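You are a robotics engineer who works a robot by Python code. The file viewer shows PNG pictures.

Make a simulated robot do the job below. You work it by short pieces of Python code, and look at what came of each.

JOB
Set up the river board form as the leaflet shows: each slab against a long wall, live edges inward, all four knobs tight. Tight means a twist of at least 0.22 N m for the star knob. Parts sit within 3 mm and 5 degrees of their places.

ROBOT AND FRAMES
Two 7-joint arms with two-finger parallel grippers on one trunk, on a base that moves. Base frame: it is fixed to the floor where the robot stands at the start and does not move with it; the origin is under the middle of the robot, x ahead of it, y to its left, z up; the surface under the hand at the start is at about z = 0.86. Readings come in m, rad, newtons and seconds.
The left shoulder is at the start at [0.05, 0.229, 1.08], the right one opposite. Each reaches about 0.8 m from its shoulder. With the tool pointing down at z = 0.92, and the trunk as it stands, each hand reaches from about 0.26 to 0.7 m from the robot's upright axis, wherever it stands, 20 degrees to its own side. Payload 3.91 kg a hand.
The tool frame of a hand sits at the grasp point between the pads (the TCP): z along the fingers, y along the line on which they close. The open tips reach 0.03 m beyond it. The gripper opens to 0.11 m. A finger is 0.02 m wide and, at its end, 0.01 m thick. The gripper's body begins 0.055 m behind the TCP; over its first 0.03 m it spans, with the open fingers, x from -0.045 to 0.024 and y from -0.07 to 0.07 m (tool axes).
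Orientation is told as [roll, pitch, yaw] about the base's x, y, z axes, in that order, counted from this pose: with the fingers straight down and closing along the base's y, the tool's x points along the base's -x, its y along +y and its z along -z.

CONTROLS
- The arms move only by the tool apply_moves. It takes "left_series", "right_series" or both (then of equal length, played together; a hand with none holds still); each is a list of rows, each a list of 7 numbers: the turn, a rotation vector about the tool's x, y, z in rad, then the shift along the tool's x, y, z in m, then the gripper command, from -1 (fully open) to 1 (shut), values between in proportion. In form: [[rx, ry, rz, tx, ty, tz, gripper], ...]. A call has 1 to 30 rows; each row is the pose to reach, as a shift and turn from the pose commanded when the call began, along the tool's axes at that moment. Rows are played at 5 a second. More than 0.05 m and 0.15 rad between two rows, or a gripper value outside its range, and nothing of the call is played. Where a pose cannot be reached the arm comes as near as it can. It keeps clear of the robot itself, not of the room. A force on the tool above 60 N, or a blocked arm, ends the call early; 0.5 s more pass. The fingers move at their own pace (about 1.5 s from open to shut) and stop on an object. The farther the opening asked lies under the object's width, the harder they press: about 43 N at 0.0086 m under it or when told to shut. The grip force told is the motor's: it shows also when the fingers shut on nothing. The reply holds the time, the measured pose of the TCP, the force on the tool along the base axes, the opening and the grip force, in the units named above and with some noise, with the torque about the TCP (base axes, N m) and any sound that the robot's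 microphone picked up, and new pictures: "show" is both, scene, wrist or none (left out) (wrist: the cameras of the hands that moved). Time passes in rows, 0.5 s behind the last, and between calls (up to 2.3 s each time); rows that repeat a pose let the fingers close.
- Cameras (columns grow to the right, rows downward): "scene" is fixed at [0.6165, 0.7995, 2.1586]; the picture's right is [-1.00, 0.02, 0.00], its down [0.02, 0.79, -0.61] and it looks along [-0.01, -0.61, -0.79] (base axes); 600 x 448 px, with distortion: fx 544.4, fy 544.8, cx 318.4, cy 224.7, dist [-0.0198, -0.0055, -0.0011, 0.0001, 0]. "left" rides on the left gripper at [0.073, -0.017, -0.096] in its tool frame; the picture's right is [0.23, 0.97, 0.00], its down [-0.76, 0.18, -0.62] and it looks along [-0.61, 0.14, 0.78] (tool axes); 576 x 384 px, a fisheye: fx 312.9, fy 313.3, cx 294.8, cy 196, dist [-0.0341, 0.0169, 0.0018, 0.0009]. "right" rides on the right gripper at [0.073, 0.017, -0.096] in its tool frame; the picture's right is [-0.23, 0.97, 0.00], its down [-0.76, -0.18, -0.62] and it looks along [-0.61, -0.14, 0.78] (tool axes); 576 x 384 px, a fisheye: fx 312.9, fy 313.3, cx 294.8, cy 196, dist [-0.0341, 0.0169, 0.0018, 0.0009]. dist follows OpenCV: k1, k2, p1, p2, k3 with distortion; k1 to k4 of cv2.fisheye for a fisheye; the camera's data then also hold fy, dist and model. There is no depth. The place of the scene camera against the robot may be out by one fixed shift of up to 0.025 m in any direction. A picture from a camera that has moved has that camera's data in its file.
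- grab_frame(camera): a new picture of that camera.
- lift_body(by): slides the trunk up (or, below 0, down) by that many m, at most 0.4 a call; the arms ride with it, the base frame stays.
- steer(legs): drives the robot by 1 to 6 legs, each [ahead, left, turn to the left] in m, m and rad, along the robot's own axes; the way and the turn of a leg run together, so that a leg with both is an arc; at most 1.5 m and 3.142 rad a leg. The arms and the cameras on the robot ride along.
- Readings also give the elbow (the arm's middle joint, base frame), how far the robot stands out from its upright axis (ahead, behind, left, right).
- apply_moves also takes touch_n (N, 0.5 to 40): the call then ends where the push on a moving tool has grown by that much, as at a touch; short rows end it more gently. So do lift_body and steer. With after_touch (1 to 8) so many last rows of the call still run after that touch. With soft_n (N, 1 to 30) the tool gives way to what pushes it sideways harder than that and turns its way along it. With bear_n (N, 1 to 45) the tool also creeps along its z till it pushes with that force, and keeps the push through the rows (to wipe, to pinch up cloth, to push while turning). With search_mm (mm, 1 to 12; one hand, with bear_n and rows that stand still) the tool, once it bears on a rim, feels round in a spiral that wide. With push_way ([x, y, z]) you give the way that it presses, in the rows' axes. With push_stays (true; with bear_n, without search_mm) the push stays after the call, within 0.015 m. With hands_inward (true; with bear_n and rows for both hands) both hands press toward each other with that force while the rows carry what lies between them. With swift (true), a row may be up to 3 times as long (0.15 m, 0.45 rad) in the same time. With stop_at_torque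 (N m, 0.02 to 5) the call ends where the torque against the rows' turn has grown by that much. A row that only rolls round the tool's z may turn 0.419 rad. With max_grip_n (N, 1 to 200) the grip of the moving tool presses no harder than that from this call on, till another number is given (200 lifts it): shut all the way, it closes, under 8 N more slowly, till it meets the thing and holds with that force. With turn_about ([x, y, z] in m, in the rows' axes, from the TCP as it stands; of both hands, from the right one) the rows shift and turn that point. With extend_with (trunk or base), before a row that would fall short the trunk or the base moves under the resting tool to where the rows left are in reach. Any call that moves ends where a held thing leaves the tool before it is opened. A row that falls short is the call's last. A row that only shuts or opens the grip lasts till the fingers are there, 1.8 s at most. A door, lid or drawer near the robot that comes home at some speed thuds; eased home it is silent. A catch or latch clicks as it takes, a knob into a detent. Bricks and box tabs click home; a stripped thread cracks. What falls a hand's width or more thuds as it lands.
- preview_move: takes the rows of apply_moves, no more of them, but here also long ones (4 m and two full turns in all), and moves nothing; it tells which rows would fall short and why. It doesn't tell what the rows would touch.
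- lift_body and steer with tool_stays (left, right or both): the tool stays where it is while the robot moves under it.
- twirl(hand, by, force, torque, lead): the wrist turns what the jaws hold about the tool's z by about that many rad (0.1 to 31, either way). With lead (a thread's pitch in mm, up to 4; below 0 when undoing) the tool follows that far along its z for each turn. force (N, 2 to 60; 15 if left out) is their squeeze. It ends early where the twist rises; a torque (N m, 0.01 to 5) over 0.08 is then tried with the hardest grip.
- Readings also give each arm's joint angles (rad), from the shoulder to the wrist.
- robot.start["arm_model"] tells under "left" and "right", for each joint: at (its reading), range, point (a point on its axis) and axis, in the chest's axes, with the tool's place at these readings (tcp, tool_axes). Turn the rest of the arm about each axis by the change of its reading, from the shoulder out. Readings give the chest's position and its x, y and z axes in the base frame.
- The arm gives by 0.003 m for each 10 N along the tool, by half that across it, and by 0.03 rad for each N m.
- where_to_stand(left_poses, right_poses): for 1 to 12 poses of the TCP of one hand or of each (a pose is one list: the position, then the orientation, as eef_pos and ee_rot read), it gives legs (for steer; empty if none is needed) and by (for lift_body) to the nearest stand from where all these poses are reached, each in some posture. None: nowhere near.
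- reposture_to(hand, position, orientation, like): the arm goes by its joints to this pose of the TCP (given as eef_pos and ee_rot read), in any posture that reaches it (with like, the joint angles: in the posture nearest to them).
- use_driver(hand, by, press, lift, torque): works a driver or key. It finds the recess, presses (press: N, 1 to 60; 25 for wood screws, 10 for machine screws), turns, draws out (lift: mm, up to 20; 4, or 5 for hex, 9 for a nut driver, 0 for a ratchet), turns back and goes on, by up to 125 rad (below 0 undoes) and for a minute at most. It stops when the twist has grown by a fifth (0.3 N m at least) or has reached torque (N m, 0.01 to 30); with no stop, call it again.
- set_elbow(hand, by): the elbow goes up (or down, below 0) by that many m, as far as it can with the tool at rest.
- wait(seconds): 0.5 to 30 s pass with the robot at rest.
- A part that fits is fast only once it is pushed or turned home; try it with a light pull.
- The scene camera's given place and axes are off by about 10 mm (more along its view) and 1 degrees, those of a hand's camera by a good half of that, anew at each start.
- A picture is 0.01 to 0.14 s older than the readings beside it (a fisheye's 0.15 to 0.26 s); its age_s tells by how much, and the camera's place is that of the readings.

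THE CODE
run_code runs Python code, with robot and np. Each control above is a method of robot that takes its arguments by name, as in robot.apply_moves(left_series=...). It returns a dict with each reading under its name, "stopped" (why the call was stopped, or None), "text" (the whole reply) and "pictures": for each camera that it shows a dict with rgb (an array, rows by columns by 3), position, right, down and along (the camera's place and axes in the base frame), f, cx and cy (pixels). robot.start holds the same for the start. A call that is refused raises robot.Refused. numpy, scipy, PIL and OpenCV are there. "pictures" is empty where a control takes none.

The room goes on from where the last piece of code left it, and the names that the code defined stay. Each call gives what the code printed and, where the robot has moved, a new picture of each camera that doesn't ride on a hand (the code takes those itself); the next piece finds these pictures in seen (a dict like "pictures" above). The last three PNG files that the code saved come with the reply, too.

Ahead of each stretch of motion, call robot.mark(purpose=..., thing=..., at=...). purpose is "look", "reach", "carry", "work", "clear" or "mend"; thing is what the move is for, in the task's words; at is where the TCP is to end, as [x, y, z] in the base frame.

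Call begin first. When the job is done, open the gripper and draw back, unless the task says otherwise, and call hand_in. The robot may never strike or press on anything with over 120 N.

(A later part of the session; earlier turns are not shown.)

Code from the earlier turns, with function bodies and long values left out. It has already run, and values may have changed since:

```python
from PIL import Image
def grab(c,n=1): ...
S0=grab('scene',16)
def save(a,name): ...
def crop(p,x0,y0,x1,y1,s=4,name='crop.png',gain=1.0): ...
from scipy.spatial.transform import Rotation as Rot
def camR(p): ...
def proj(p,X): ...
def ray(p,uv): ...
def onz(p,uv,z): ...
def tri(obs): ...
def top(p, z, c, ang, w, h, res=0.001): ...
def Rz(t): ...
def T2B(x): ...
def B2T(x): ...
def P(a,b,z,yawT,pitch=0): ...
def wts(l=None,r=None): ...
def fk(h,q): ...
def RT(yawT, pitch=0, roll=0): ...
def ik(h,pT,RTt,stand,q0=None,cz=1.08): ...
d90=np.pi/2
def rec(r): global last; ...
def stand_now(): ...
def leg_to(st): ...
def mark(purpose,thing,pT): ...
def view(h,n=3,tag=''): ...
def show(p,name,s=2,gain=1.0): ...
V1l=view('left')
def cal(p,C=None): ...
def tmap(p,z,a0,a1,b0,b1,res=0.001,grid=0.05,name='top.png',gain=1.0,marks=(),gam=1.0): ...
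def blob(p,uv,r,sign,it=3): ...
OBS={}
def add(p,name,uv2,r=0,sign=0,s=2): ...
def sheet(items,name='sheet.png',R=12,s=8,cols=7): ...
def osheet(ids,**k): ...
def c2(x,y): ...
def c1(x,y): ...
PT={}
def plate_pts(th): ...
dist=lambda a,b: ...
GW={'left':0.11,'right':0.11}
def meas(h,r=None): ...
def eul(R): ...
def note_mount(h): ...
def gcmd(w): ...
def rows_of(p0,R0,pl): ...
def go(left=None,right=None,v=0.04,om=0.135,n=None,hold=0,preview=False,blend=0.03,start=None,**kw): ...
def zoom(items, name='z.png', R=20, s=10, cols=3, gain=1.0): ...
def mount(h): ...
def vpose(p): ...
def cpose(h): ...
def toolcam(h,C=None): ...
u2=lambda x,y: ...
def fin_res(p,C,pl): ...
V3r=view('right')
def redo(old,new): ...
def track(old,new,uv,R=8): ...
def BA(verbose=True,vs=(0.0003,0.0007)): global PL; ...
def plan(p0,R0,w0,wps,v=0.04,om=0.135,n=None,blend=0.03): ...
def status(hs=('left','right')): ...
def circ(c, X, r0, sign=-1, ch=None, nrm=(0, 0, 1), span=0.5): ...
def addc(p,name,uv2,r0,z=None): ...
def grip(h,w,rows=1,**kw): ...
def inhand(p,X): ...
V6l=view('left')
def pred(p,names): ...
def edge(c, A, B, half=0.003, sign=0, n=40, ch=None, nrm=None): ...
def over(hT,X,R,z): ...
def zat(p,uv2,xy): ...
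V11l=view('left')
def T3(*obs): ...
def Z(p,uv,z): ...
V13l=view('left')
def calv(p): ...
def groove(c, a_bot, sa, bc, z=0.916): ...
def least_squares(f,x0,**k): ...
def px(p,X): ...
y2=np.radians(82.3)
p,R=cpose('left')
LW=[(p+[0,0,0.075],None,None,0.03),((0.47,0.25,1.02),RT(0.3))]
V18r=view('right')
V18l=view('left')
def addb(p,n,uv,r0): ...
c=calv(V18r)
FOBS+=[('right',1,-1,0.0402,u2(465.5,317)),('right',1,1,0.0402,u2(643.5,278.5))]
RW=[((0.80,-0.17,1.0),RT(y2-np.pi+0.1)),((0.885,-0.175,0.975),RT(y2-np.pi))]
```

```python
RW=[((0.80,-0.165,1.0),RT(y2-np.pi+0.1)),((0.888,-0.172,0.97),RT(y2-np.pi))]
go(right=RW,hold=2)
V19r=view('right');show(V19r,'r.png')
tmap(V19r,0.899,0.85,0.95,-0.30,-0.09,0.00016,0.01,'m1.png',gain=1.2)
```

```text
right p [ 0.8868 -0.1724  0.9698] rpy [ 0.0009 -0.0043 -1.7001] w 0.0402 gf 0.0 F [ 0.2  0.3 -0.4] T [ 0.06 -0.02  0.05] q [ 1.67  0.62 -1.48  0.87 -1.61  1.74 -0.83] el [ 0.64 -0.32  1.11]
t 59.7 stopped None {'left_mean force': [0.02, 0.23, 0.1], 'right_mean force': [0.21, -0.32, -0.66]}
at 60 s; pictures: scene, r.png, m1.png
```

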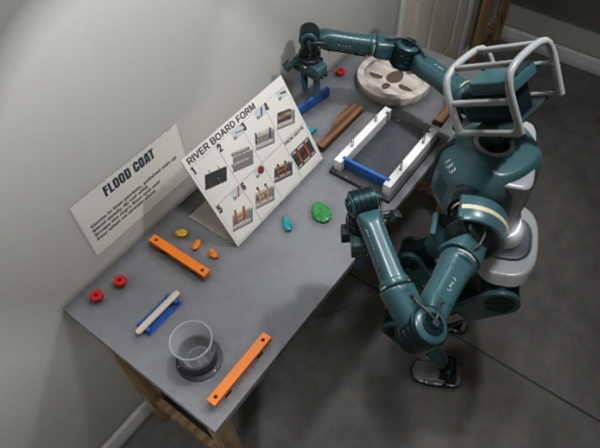

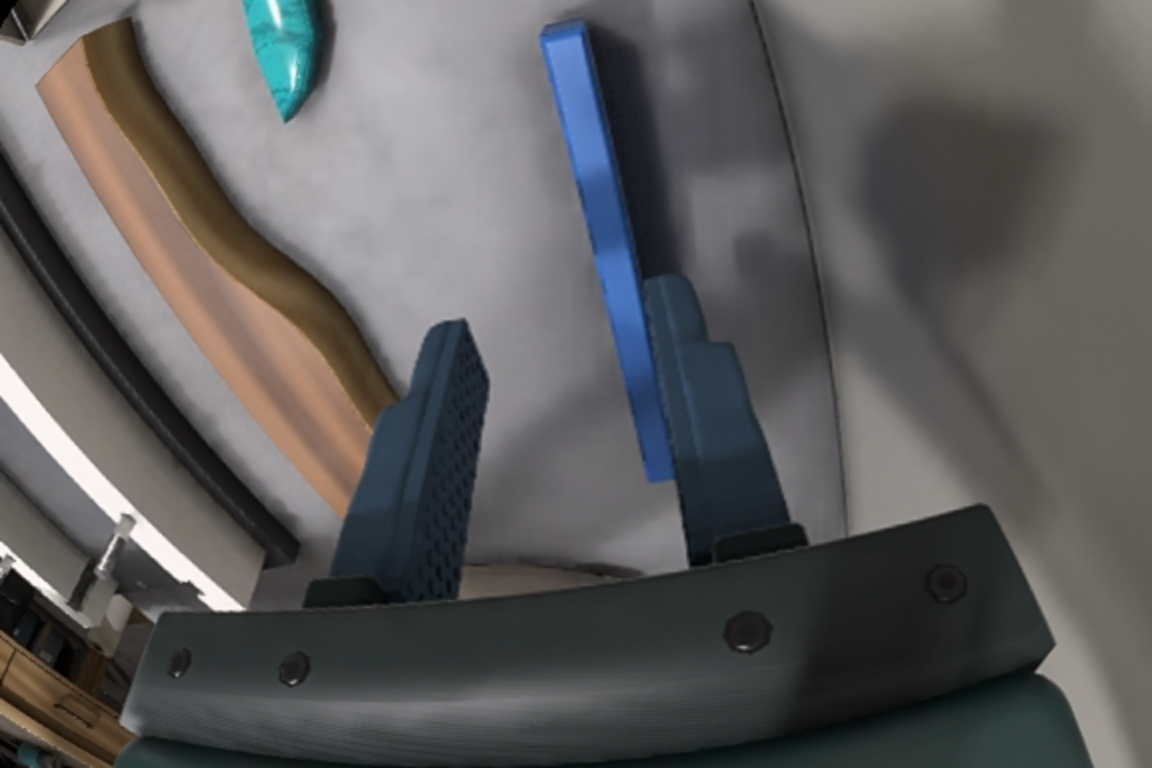

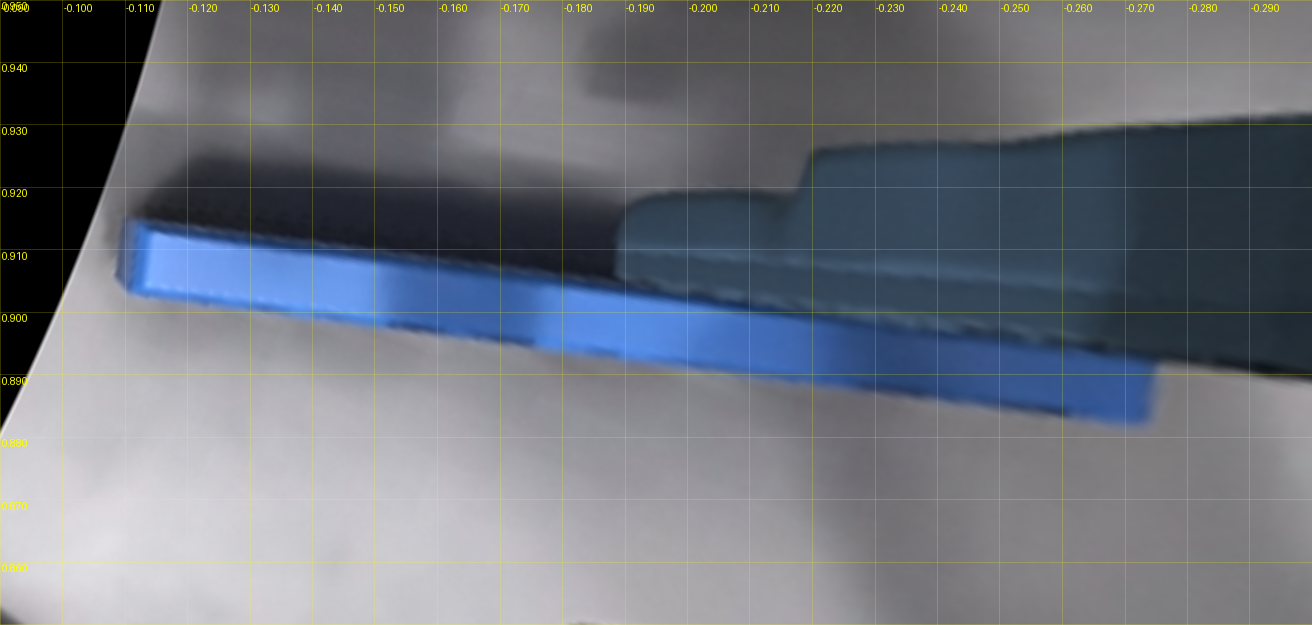

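```python
CMD={}
def blendpose(a,b,k):
    return a[0]+k*(b[0]-a[0]),Rot.from_rotvec(k*Rot.from_matrix(b[1]@a[1].T).as_rotvec()).as_matrix()@a[1]
def go(left=None,right=None,v=0.04,om=0.135,n=None,hold=0,preview=False,blend=0.03,k=0.45,**kw):
    W={h:w for h,w in(('left',left),('right',right)) if w is not None}
    st={h:(CMD[h] if h in CMD else cpose(h)) for h in W}
    if n is None: n=max(len(plan(*st[h],GW[h],W[h],v,om,blend=blend)) for h in W)
    ser={}
    for h in W:
        pl=plan(*st[h],GW[h],W[h],v,om,n,blend);pl+=[pl[-1]]*hold
        ser[h+'_series']=rows_of(*st[h],pl);W[h]=pl
    if preview:
        print(n,robot.preview_move(**ser)['text']);return
    r=rec(robot.apply_moves(**ser,**kw))
    for h in W:
        GW[h]=W[h][-1][2];note_mount(h);m=cpose(h);t=W[h][-1][:2]
        if r['stopped'] or np.linalg.norm(m[0]-t[0])>0.005 or 'bear_n' in kw: CMD[h]=m
        else: CMD[h]=blendpose(t,m,k)
    status(list(W));return r
def drive(st,**kw):
    CMD.clear();r=rec(robot.steer(legs=[leg_to(st)],**kw));print(stand_now());status();return r
CMD['right']=blendpose((np.array([0.888,-0.172,0.97]),RT(y2-np.pi)),cpose('right'),0.5)
gE2=np.array([0.898,-0.194,0.903]);yE2=np.radians(82.57)-np.pi
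go(right=[(gE2+[0,0,0.04],RT(yE2),None,0.02),(gE2,None)],v=0.02,blend=0.01,hold=1)
pa=cpose('right')
grip('right',0.0)
V20r=view('right');show(V20r,'r.png')
print(pa[1].T@(gE2-[0,0,0.004]-pa[0]));eT=inhand(V20r,gE2-[0,0,0.004]);print(eT)
tc=dict(toolcam('right'),rgb=V20r['rgb'])
for y in(-0.006,0.006): print(edge(tc,[0.065,y,eT[2]+0.0015],[0.015,y,eT[2]+0.0015],0.002,ch=V20r['rgb'][...,2]-V20r['rgb'][...,0]))
```

```text
right p [ 0.8975 -0.1948  0.9029] rpy [ 0.0016 -0.0056 -1.7022] w 0.0402 gf 0.1 F [-0.3  0.3 -0.5] T [-0.02  0.01  0.01] q [ 1.56  0.66 -1.49  0.85 -1.63  1.62 -0.89] el [ 0.63 -0.33  1.08]
t 61.3 stopped None {}
right p [ 0.8989 -0.194   0.9028] rpy [-0.0043  0.0012 -1.7023] w 0.0112 gf 43.0 F [-0.1  0.8  1.2] T [-0.02 -0.01 -0.02] q [ 1.56  0.66 -1.49  0.84 -1.62  1.62 -0.9 ] el [ 0.63 -0.33  1.08]
t 62.3 stopped None {'left_mean force': [-0.12, -0.23, -0.03], 'right_mean force': [0.04, -0.26, 0.02]}
[0.0009 0.0003 0.0039]
[-0.0001 -0.0009  0.0038]
(array([ 0.065 , -0.0059,  0.0053]), array([ 0.015 , -0.0058,  0.0053]), np.float64(3.3370368481801306e-05))
(array([0.065 , 0.0044, 0.0053]), array([0.015 , 0.0044, 0.0053]), np.float64(2.295861051288396e-05))
at 62 s; pictures: scene, r.png
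```

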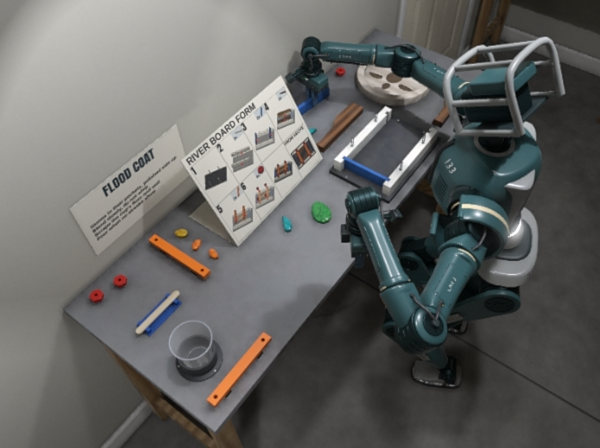

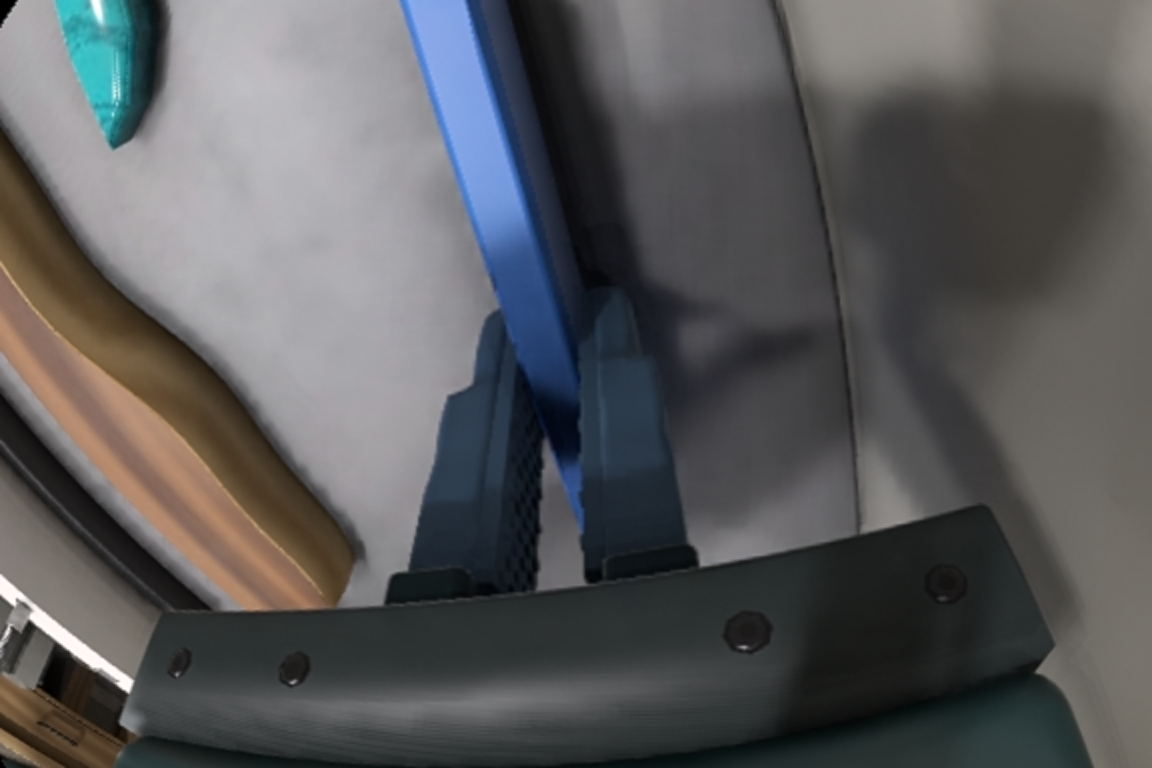

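```python
eT=np.array([0.0002,-0.0001,0.004])
c=calv(V18r);gRF=groove(c,0.6430,1,-0.2603);gRN=groove(c,0.4778,-1,-0.2598)
gc=(gRF+gRN)/2;yg=np.arctan2(*(gRF-gRN)[1::-1]);Rg=RT(yg);tE=over(eT,gc,Rg,0.966);print(tE,yg)
mark('carry','second blue end wall',[tE[0],tE[1],0.919])
p,R=CMD['right']
RW=[(p+[-0.002,0,0.04],None,None,0.025),((0.86,-0.19,0.985),None),((0.64,-0.14,1.01),RT(0.3))]
go(right=RW,preview=True)
go(right=RW)
drive((0.172,-0.06,0.05))
```

```text
groove a 0.6424 b -0.2601 w 0.0127
groove a 0.4773 b -0.2603 w 0.0124
[ 0.5601 -0.2601  0.966 ] 0.0013744893050718343
20 every row is in reach
right p [ 0.6412 -0.1401  1.011 ] rpy [0.0013 0.0032 0.2972] w 0.0111 gf 43.1 F [-0.5 -0.1 -1.3] T [ 0.06 -0.01  0.  ] q [ 1.72  0.97 -1.33  2.03 -1.32  1.85 -1.97] el [ 0.59 -0.42  1.11]
t 66.8 stopped None {}
[ 0.1783 -0.0582  0.051 ]
left p [0.456  0.2559 1.0201] rpy [0.0052 0.0064 0.3515] w 0.04 gf 0.0 F [-0.6  0.   0.9] T [ 0.03 -0.01  0.01] q [ 2.12  1.35 -1.65  2.28 -1.17  1.84 -1.87] el [0.27 0.47 1.12]
right p [ 0.5674 -0.2641  1.0106] rpy [ 0.0045  0.0018 -0.0104] w 0.0111 gf 43.2 F [-0.5 -0.5 -1.6] T [ 0.02 -0.01  0.  ] q [ 1.72  0.97 -1.34  2.03 -1.32  1.85 -1.97] el [ 0.44 -0.52  1.11]
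t 68.0 stopped None {}
at 68 s; pictures: scene
```

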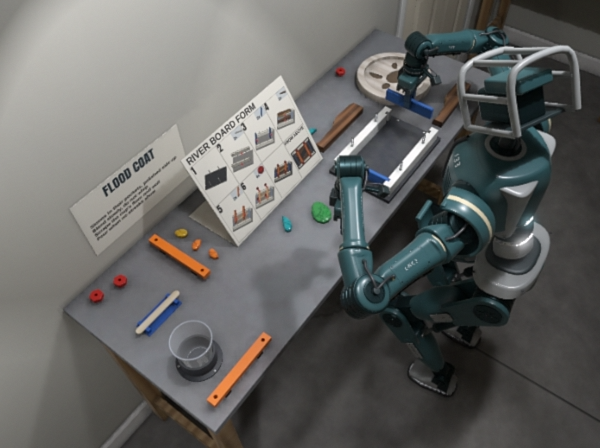

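```python
go(right=[(tE+[0,0,0.015],Rg),(tE+[0,0,0.001],None,None,0.01)],v=0.02,blend=0.005,hold=2)
p,R=cpose('right');print('err',tE-p,eul(R))
V21r=view('right');show(V21r,'r.png');print(pred(V21r,['sRN','sRF','tRF','tLF','tRN']))
c=cal(V21r);print(circ(c,PT['sRN'],0.0043,sign=1,ch=c['rgb'].mean(2)),PT['sRN'])
```

```text
right p [ 0.5608 -0.2594  0.9664] rpy [ 0.0023  0.0034 -0.0016] w 0.0111 gf 42.7 F [-1.1 -0.8 -1.5] T [ 0.01 -0.02  0.05] q [ 1.63  0.99 -1.37  2.11 -1.41  1.77 -1.96] el [ 0.43 -0.52  1.09]
t 69.4 stopped None {'left_mean force': [0.3, 0.25, 0.1], 'right_mean force': [0.0, 0.11, -0.58]}
err [-0.0007 -0.0007 -0.0004] [ 0.0023  0.0034 -0.0016]
{'sRN': array([420.7, 104.4]), 'sRF': array([511.6, 366.5]), 'tRF': array([801.4, 549.4]), 'tLF': array([1133.6,  455. ]), 'tRN': array([ 757.8, -114.7])}
(array([ 0.5103, -0.2919,  0.8748]), np.float64(0.004137017966851655), np.float64(0.0003463314457568076)) [ 0.5096 -0.2917  0.8748]
at 69 s; pictures: scene, r.png
```

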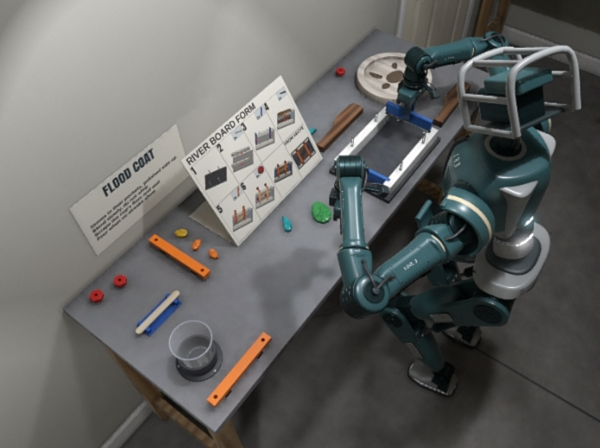

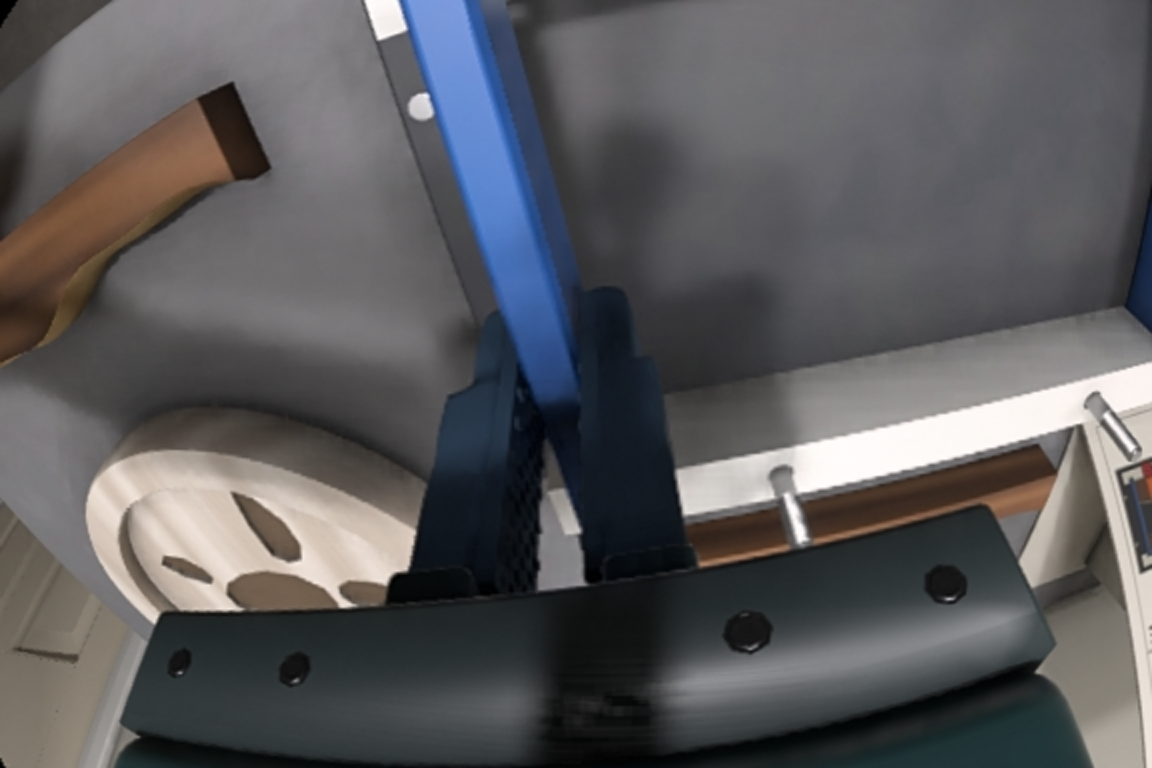

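```python
go(right=[([tE[0],tE[1],0.963],Rg,None,0.002),([tE[0],tE[1],0.914],Rg)],v=0.005,blend=0,touch_n=6)
V22r=view('right');show(V22r,'r.png')
```

```text
right p [ 0.5609 -0.2614  0.9189] rpy [-0.0038  0.0019  0.0046] w 0.0111 gf 42.9 F [-0.6 -0.1  0.4] T [-0.    0.02  0.01] q [ 1.53  1.01 -1.42  2.14 -1.53  1.68 -1.97] el [ 0.43 -0.53  1.08]
t 72.8 stopped stopped in row 14 (right hand): the force on the tool changed by as much as was asked; the commanded pose now lies on the row's line, as far along as the tool got {'stopped in row 14 (right hand)': "the force on the tool changed by as much as was asked; the commanded pose now lies on the row's line, as far along as the tool got"}
at 73 s; pictures: scene, r.png
```

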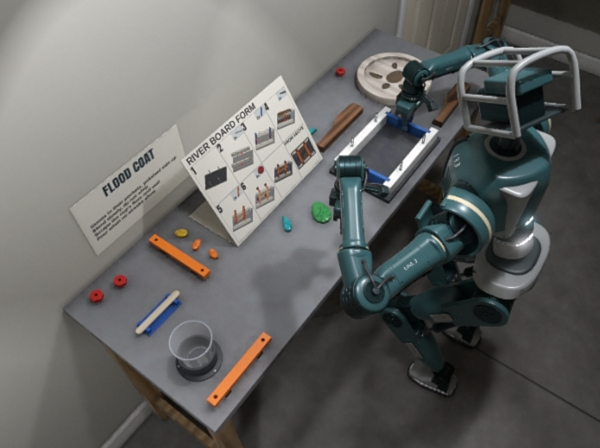

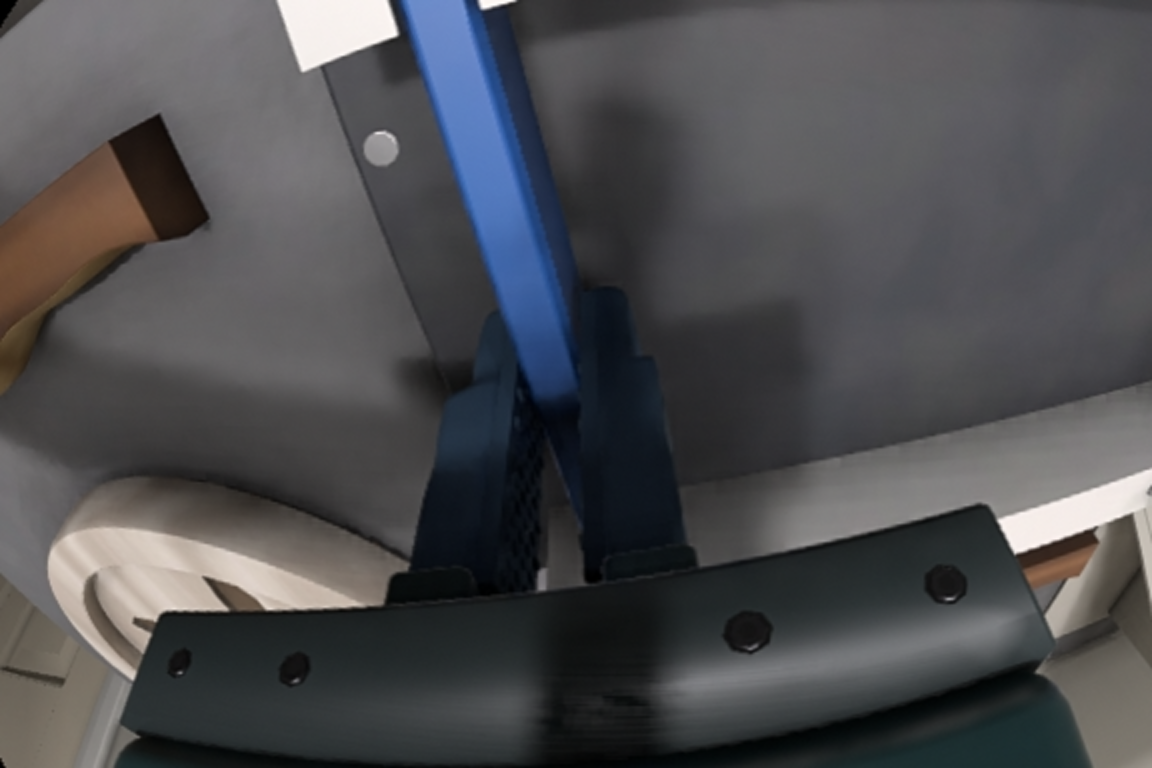

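```python
print('slab2')
T3((V3r,(751,250)),(V21r,(198,99)),(V22r,(108,141)),(V18r,(488,392)))
T3((V3r,(738,317)),(V21r,(234,180)),(V22r,(158,241)),(V18r,(510,390)))
T3((V3r,(738,224)),(V21r,(233,82)),(V22r,(160,114)))
T3((V21r,(270,168)),(V22r,(210,217)),(V18r,(523,358)))
print('slab1')
T3((V19r,(36,86)),(V6l,(278,387)),(V13l,(47,179)))
T3((V19r,(81,39)),(V13l,(7,177)))
ims=[tmap(V3r,0.886,0.47,0.57,-0.63,-0.33,0.00025,0.01,None,gain=1.2),tmap(V19r,0.886,0.71,0.81,-0.30,0.0,0.00025,0.01,None),tmap(V6l,0.886,0.71,0.81,-0.30,0.0,0.00025,0.01,None),]
im=Image.new('RGB',(1200,1200))
for i,x in enumerate(ims): im.paste(x,(0,400*i))
im.save('m1.png')
# leaflet plane
def leafmap(p,name=None):
    o=np.array([0.715,0,0.862]);
    return o
LT=T3((S0,(562,151)),(V6l,(105,452))) 
zoom([(V13l,(40,370)),(V18l,(80,470)),(V11l,(55,480)),(V1l,(432,355))],R=45,s=6,cols=2,gain=1.2)
```

```text
slab2
[ 0.4837 -0.3607  0.8785] [[-5.6, 1.7], [3.4, 5.0], [8.8, 4.5], [-11.5, 3.6]]
[ 0.5092 -0.3564  0.8853] [[0.0, 0.7], [-0.4, -0.4], [1.4, -1.5], [0.4, 0.8]]
[ 0.4791 -0.3584  0.8602] [[-0.2, 0.6], [-0.8, 0.1], [1.0, -1.0]]
[ 0.514  -0.355   0.8628] [[0.1, -0.1], [0.6, -0.2], [0.0, 0.5]]
slab1
[ 0.735  -0.0319  0.8837] [[-0.9, -1.0], [0.3, -0.2], [-0.2, -1.0]]
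[ 0.7651 -0.0321  0.8839] [[-1.1, -1.1], [0.1, -1.3]]
[ 0.8527 -0.0476  1.0119] [[14.8, 24.0], [-88.0, 26.6]]
at 73 s; pictures: m1.png, z.png
```

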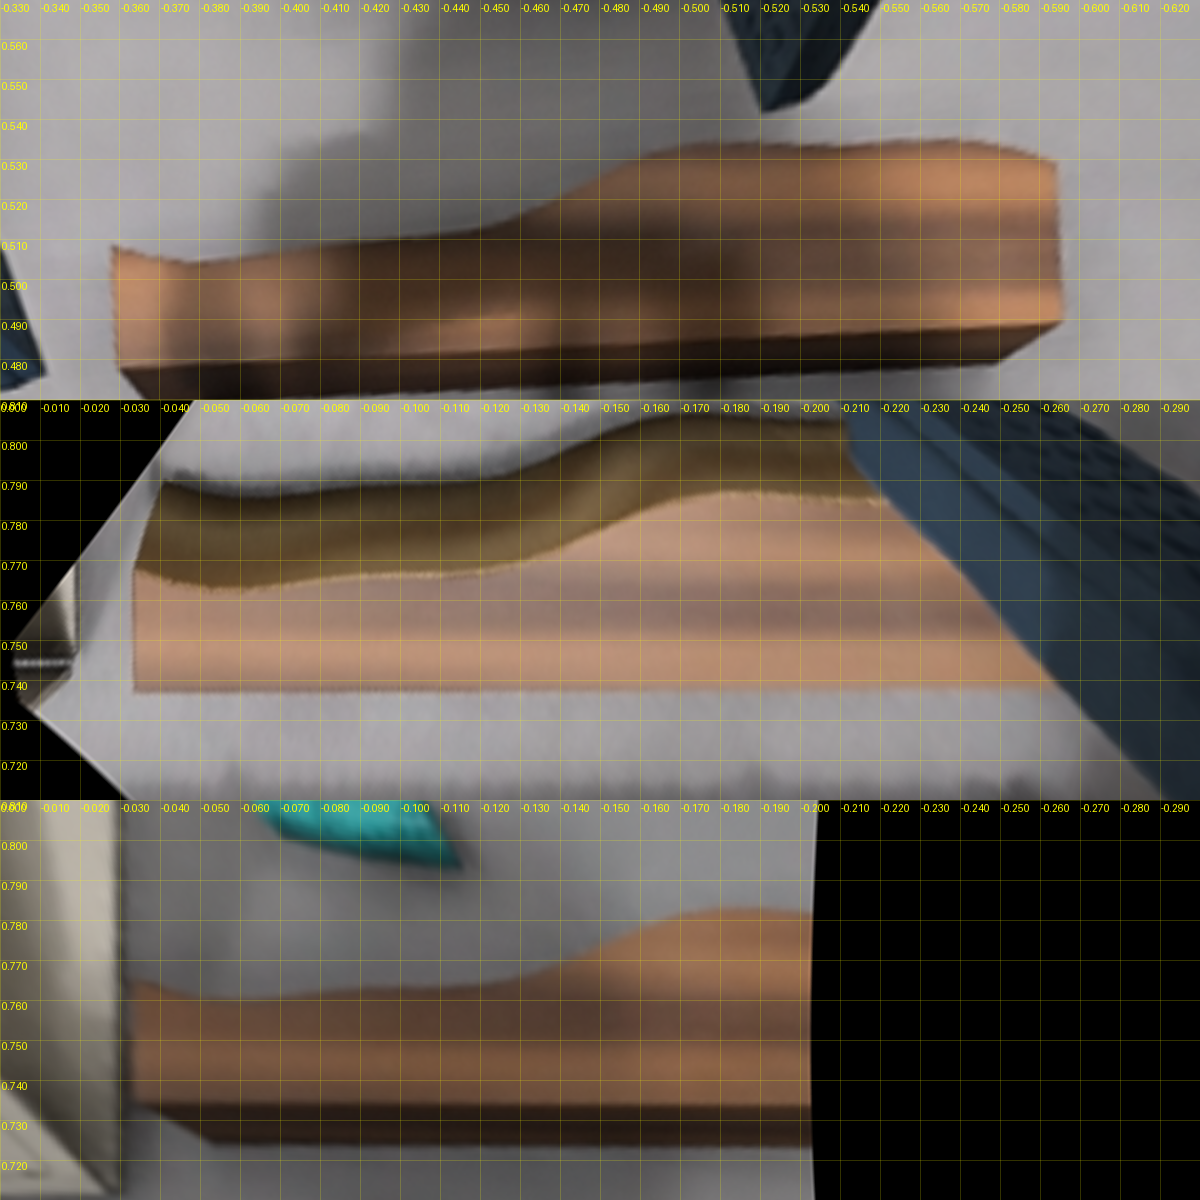

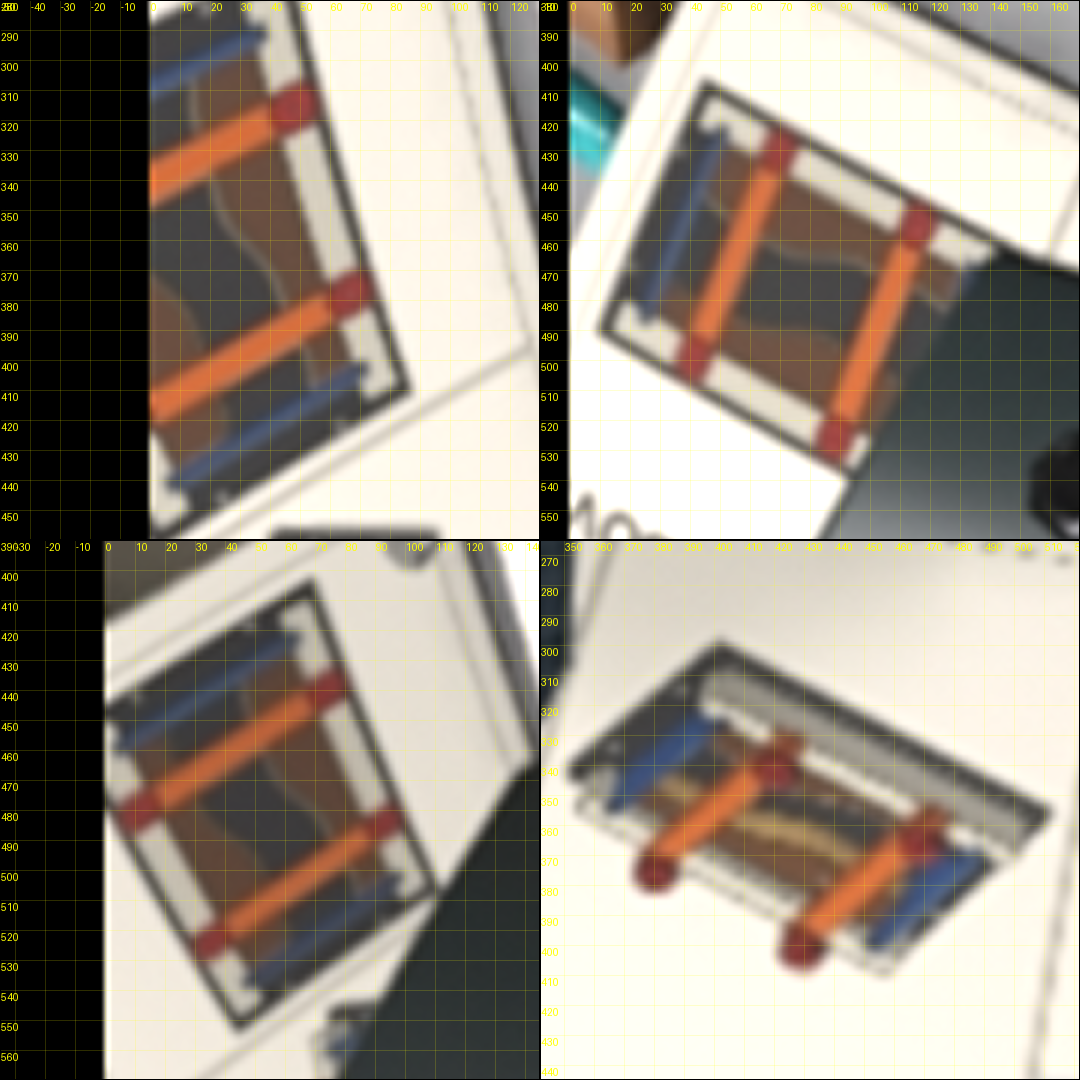

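```python
tc=toolcam('right')
for uv in[(643.5,278.5),(690,280),(709,342),(733,344),(746,380),(748,402),(790,522),(806,530),(715,540)]:
    d=ray(tc,u2(*uv))[0];o=tc['position'];X=o+d*(0.01-o[0])/d[0];print(uv,X,'thick',round(X[1]-0.0201,4))
p,R=cpose('right')
seq=[((0.56,-0.26,1.0),RT(0)),((0.76,-0.188,1.0),RT(-d90)),((0.76,-0.188,0.895),RT(-d90)),((0.53,-0.171,1.0),RT(-d90)),((0.53,-0.171,0.91),RT(-d90)),((0.51,-0.51,1.0),RT(-d90)),((0.51,-0.51,0.895),RT(-d90)),((0.52,-0.4,1.01),RT(-d90)),((0.56,-0.25,1.01),RT(-np.pi)),((0.59,-0.097,1.01),RT(d90)),((0.59,-0.097,0.91),RT(d90)),((0.63,-0.097,0.91),RT(d90))]
rows=rows_of(p,R,[(np.array(a),b,0.04) for a,b in seq])
rows[-4][:3]=[0,0,np.pi]
for r_ in rows[-3:]: r_[:3]=[0,0,1.5*np.pi]
print(robot.preview_move(right_series=rows)['text'])
```

```text
(643.5, 278.5) [0.01   0.021  0.0287] thick 0.0009
(690, 280) [0.01   0.0308 0.0243] thick 0.0107
(709, 342) [0.01   0.0307 0.0004] thick 0.0106
(733, 344) [ 0.01    0.0348 -0.0015] thick 0.0147
(746, 380) [ 0.01    0.0349 -0.0123] thick 0.0148
(748, 402) [ 0.01    0.034  -0.0178] thick 0.0139
(790, 522) [ 0.01    0.0346 -0.0431] thick 0.0145
(806, 530) [ 0.01    0.0364 -0.0449] thick 0.0163
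(715, 540) [ 0.01    0.0242 -0.0436] thick 0.0041
every row is in reach
at 73 s; pictures: scene
```

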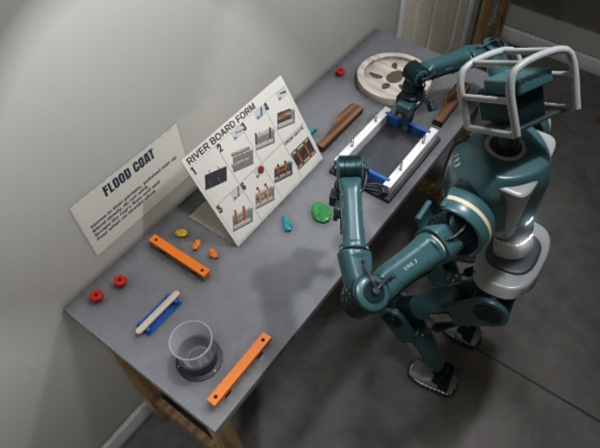

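```python
ZS=0.8848
print(Z(V18r,(979,133),ZS),Z(V18r,(1049,131),ZS),Z(V19r,(36,86),ZS),Z(V19r,(81,39),ZS),Z(V13l,(47,179),ZS),Z(V6l,(278,387),ZS))
p,R=cpose('right')
mark('clear','second blue end wall',p+[0,0,0.07])
grip('right',0.035)
gS=np.array([0.7615,-0.188,0.895])
mark('reach','slab',gS)
RW=[(p+[0,0,0.072],None,None,0.03),((0.74,-0.19,0.99),RT(-d90+0.1),0.078),(gS+[0,0,0.06],RT(-d90),None,0.03)]
go(right=RW,hold=1)
V23r=view('right');show(V23r,'r.png')
tmap(V23r,ZS,0.71,0.81,-0.30,-0.10,0.0002,0.01,'m1.png')
```

```text
[ 0.7341 -0.269   0.8848] [ 0.7751 -0.2698  0.8848] [ 0.7365 -0.0335  0.8848] [ 0.7663 -0.0337  0.8848] [ 0.7336 -0.0314  0.8848] [ 0.7348 -0.0326  0.8848]
right p [ 0.5608 -0.2614  0.9188] rpy [-0.0036  0.0019  0.0046] w 0.0351 gf 0.0 F [0.2 0.1 0.4] T [0.02 0.02 0.02] q [ 1.53  1.01 -1.42  2.14 -1.53  1.68 -1.97] el [ 0.43 -0.53  1.08]
t 73.5 stopped None {'left_mean force': [-0.09, -0.28, -0.03], 'right_mean force': [-0.1, -0.09, -0.15]}
right p [ 0.7611 -0.1885  0.9554] rpy [ 0.0057  0.0034 -1.5718] w 0.0782 gf 0.1 F [-0.3 -0.3  0.1] T [-0.02 -0.02 -0.02] q [ 1.65  0.42 -1.48  1.12 -1.56  1.71 -0.82] el [ 0.53 -0.38  1.1 ]
t 77.4 stopped None {}
at 77 s; pictures: scene, r.png, m1.png
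```

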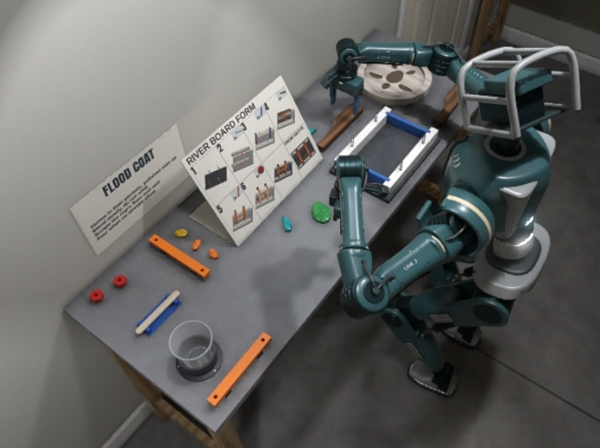

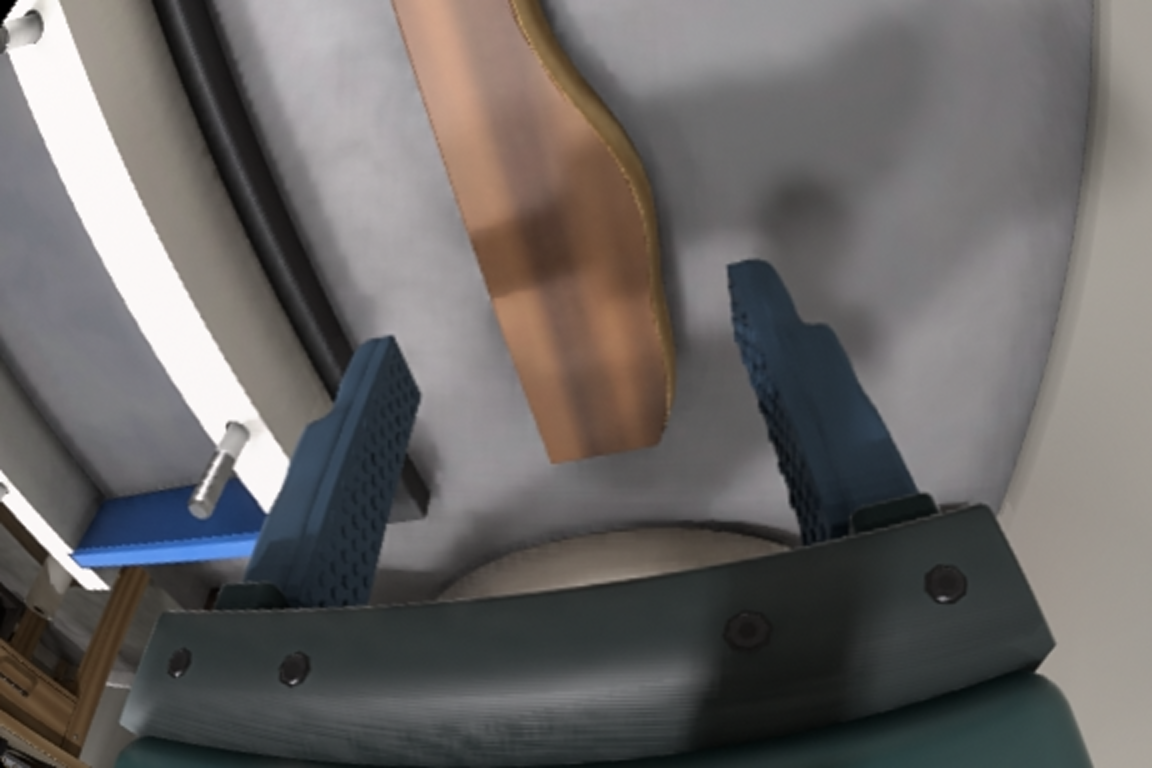

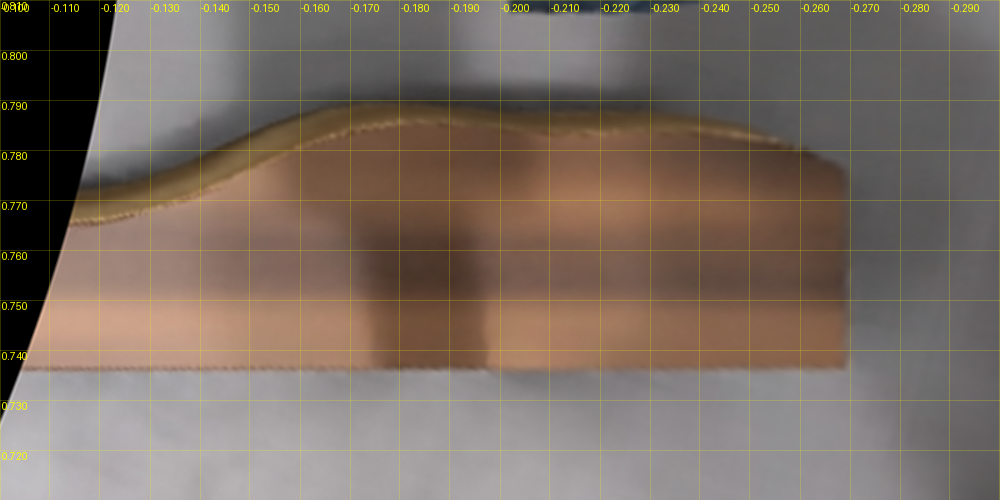

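```python
gS=np.array([0.7628,-0.185,0.8955])
go(right=[(gS+[0,0,0.03],RT(-d90)),(gS,None)],v=0.025,blend=0.01)
grip('right',0.0)
V24r=view('right');show(V24r,'r.png')
sT=inhand(V24r,[0.736,-0.151,ZS]);print('straight edge middle in tool',sT)
tc=dict(toolcam('right'),rgb=V24r['rgb']);col=V24r['rgb'][...,0]-V24r['rgb'][...,2]
print(edge(tc,[0.06,sT[1],sT[2]],[0.018,sT[1],sT[2]],0.003,ch=col))
```

```text
right p [ 0.7615 -0.1843  0.8958] rpy [ 0.0041  0.003  -1.571 ] w 0.0782 gf 0.1 F [-0.5 -0.1 -1. ] T [-0.01  0.01 -0.02] q [ 1.55  0.42 -1.51  1.13 -1.61  1.61 -0.81] el [ 0.53 -0.38  1.07]
t 78.8 stopped None {}
right p [ 0.7613 -0.1843  0.8958] rpy [ 0.0041  0.0032 -1.5709] w 0.0535 gf 43.3 F [ 0.3 -0.   0.2] T [-0.03 -0.01  0.  ] q [ 1.55  0.42 -1.51  1.13 -1.61  1.61 -0.81] el [ 0.53 -0.38  1.07]
t 80.1 stopped None {'left_mean force': [-0.12, -0.24, -0.02], 'right_mean force': [-0.31, -0.03, 0.07]}
straight edge middle in tool [ 0.0333 -0.0253  0.011 ]
(array([ 0.06  , -0.0272,  0.011 ]), array([ 0.018 , -0.0271,  0.011 ]), np.float64(1.8067200519819148e-05))
at 80 s; pictures: scene, r.png
```

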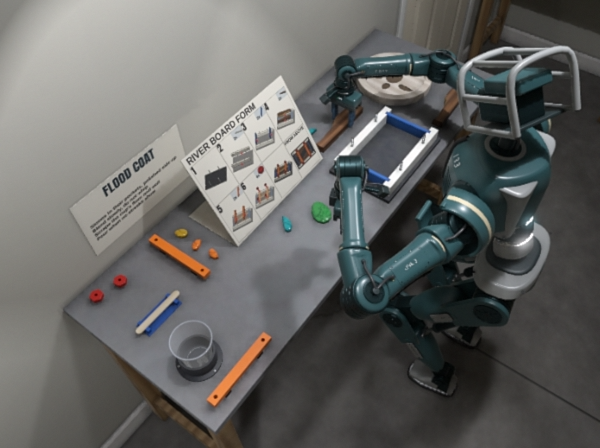

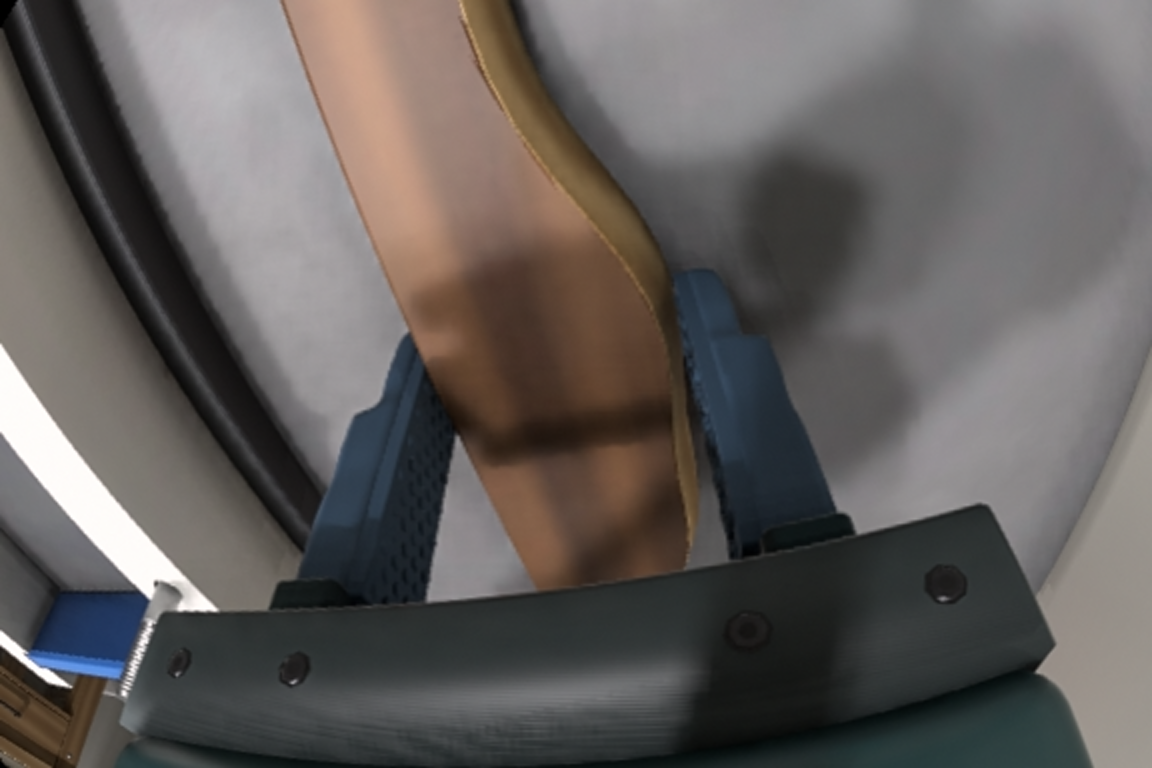

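```python
sT=np.array([0.0333,-0.0272,0.011]);Rs=RT(-d90)
tS=over(sT,[0.5055,-0.135,0],Rs,0.962);print(tS)
mark('carry','slab',[tS[0],tS[1],0.911])
p,R=CMD['right']
RW=[(p+[0,0,0.105],None,None,0.03),((0.70,p[1],1.005),Rs),((tS[0]+0.01,tS[1],1.003),None),(tS,None,None,0.02)]
go(right=RW,hold=2,blend=0.02)
V25r=view('right');show(V25r,'r.png');p,R=cpose('right');print('err',tS-p)
S4=view('scene',8);crop(S4,320,85,460,205,8,'c1.png',1.2)
tc=dict(toolcam('right'),rgb=V25r['rgb']);col=V25r['rgb'][...,0]-V25r['rgb'][...,2]
print(edge(tc,[0.06,sT[1],sT[2]],[0.018,sT[1],sT[2]],0.003,ch=col))
```

```text
[ 0.5327 -0.1683  0.962 ]
right p [ 0.5331 -0.1673  0.9628] rpy [-0.0008 -0.0021 -1.5701] w 0.0535 gf 43.1 F [ 0.9 -0.1 -1.6] T [-0.04  0.02 -0.01] q [ 1.73  0.72 -1.49  2.13 -1.37  1.66 -0.09] el [ 0.49 -0.46  1.12]
t 83.7 stopped None {'left_mean force': [0.13, -0.22, 0.09], 'right_mean force': [0.03, 0.25, -1.69]}
err [-0.0004 -0.001  -0.0008]
(array([ 0.06  , -0.0274,  0.011 ]), array([ 0.018 , -0.0271,  0.011 ]), np.float64(2.4252609225026307e-05))
at 84 s; pictures: scene, r.png, c1.png
```

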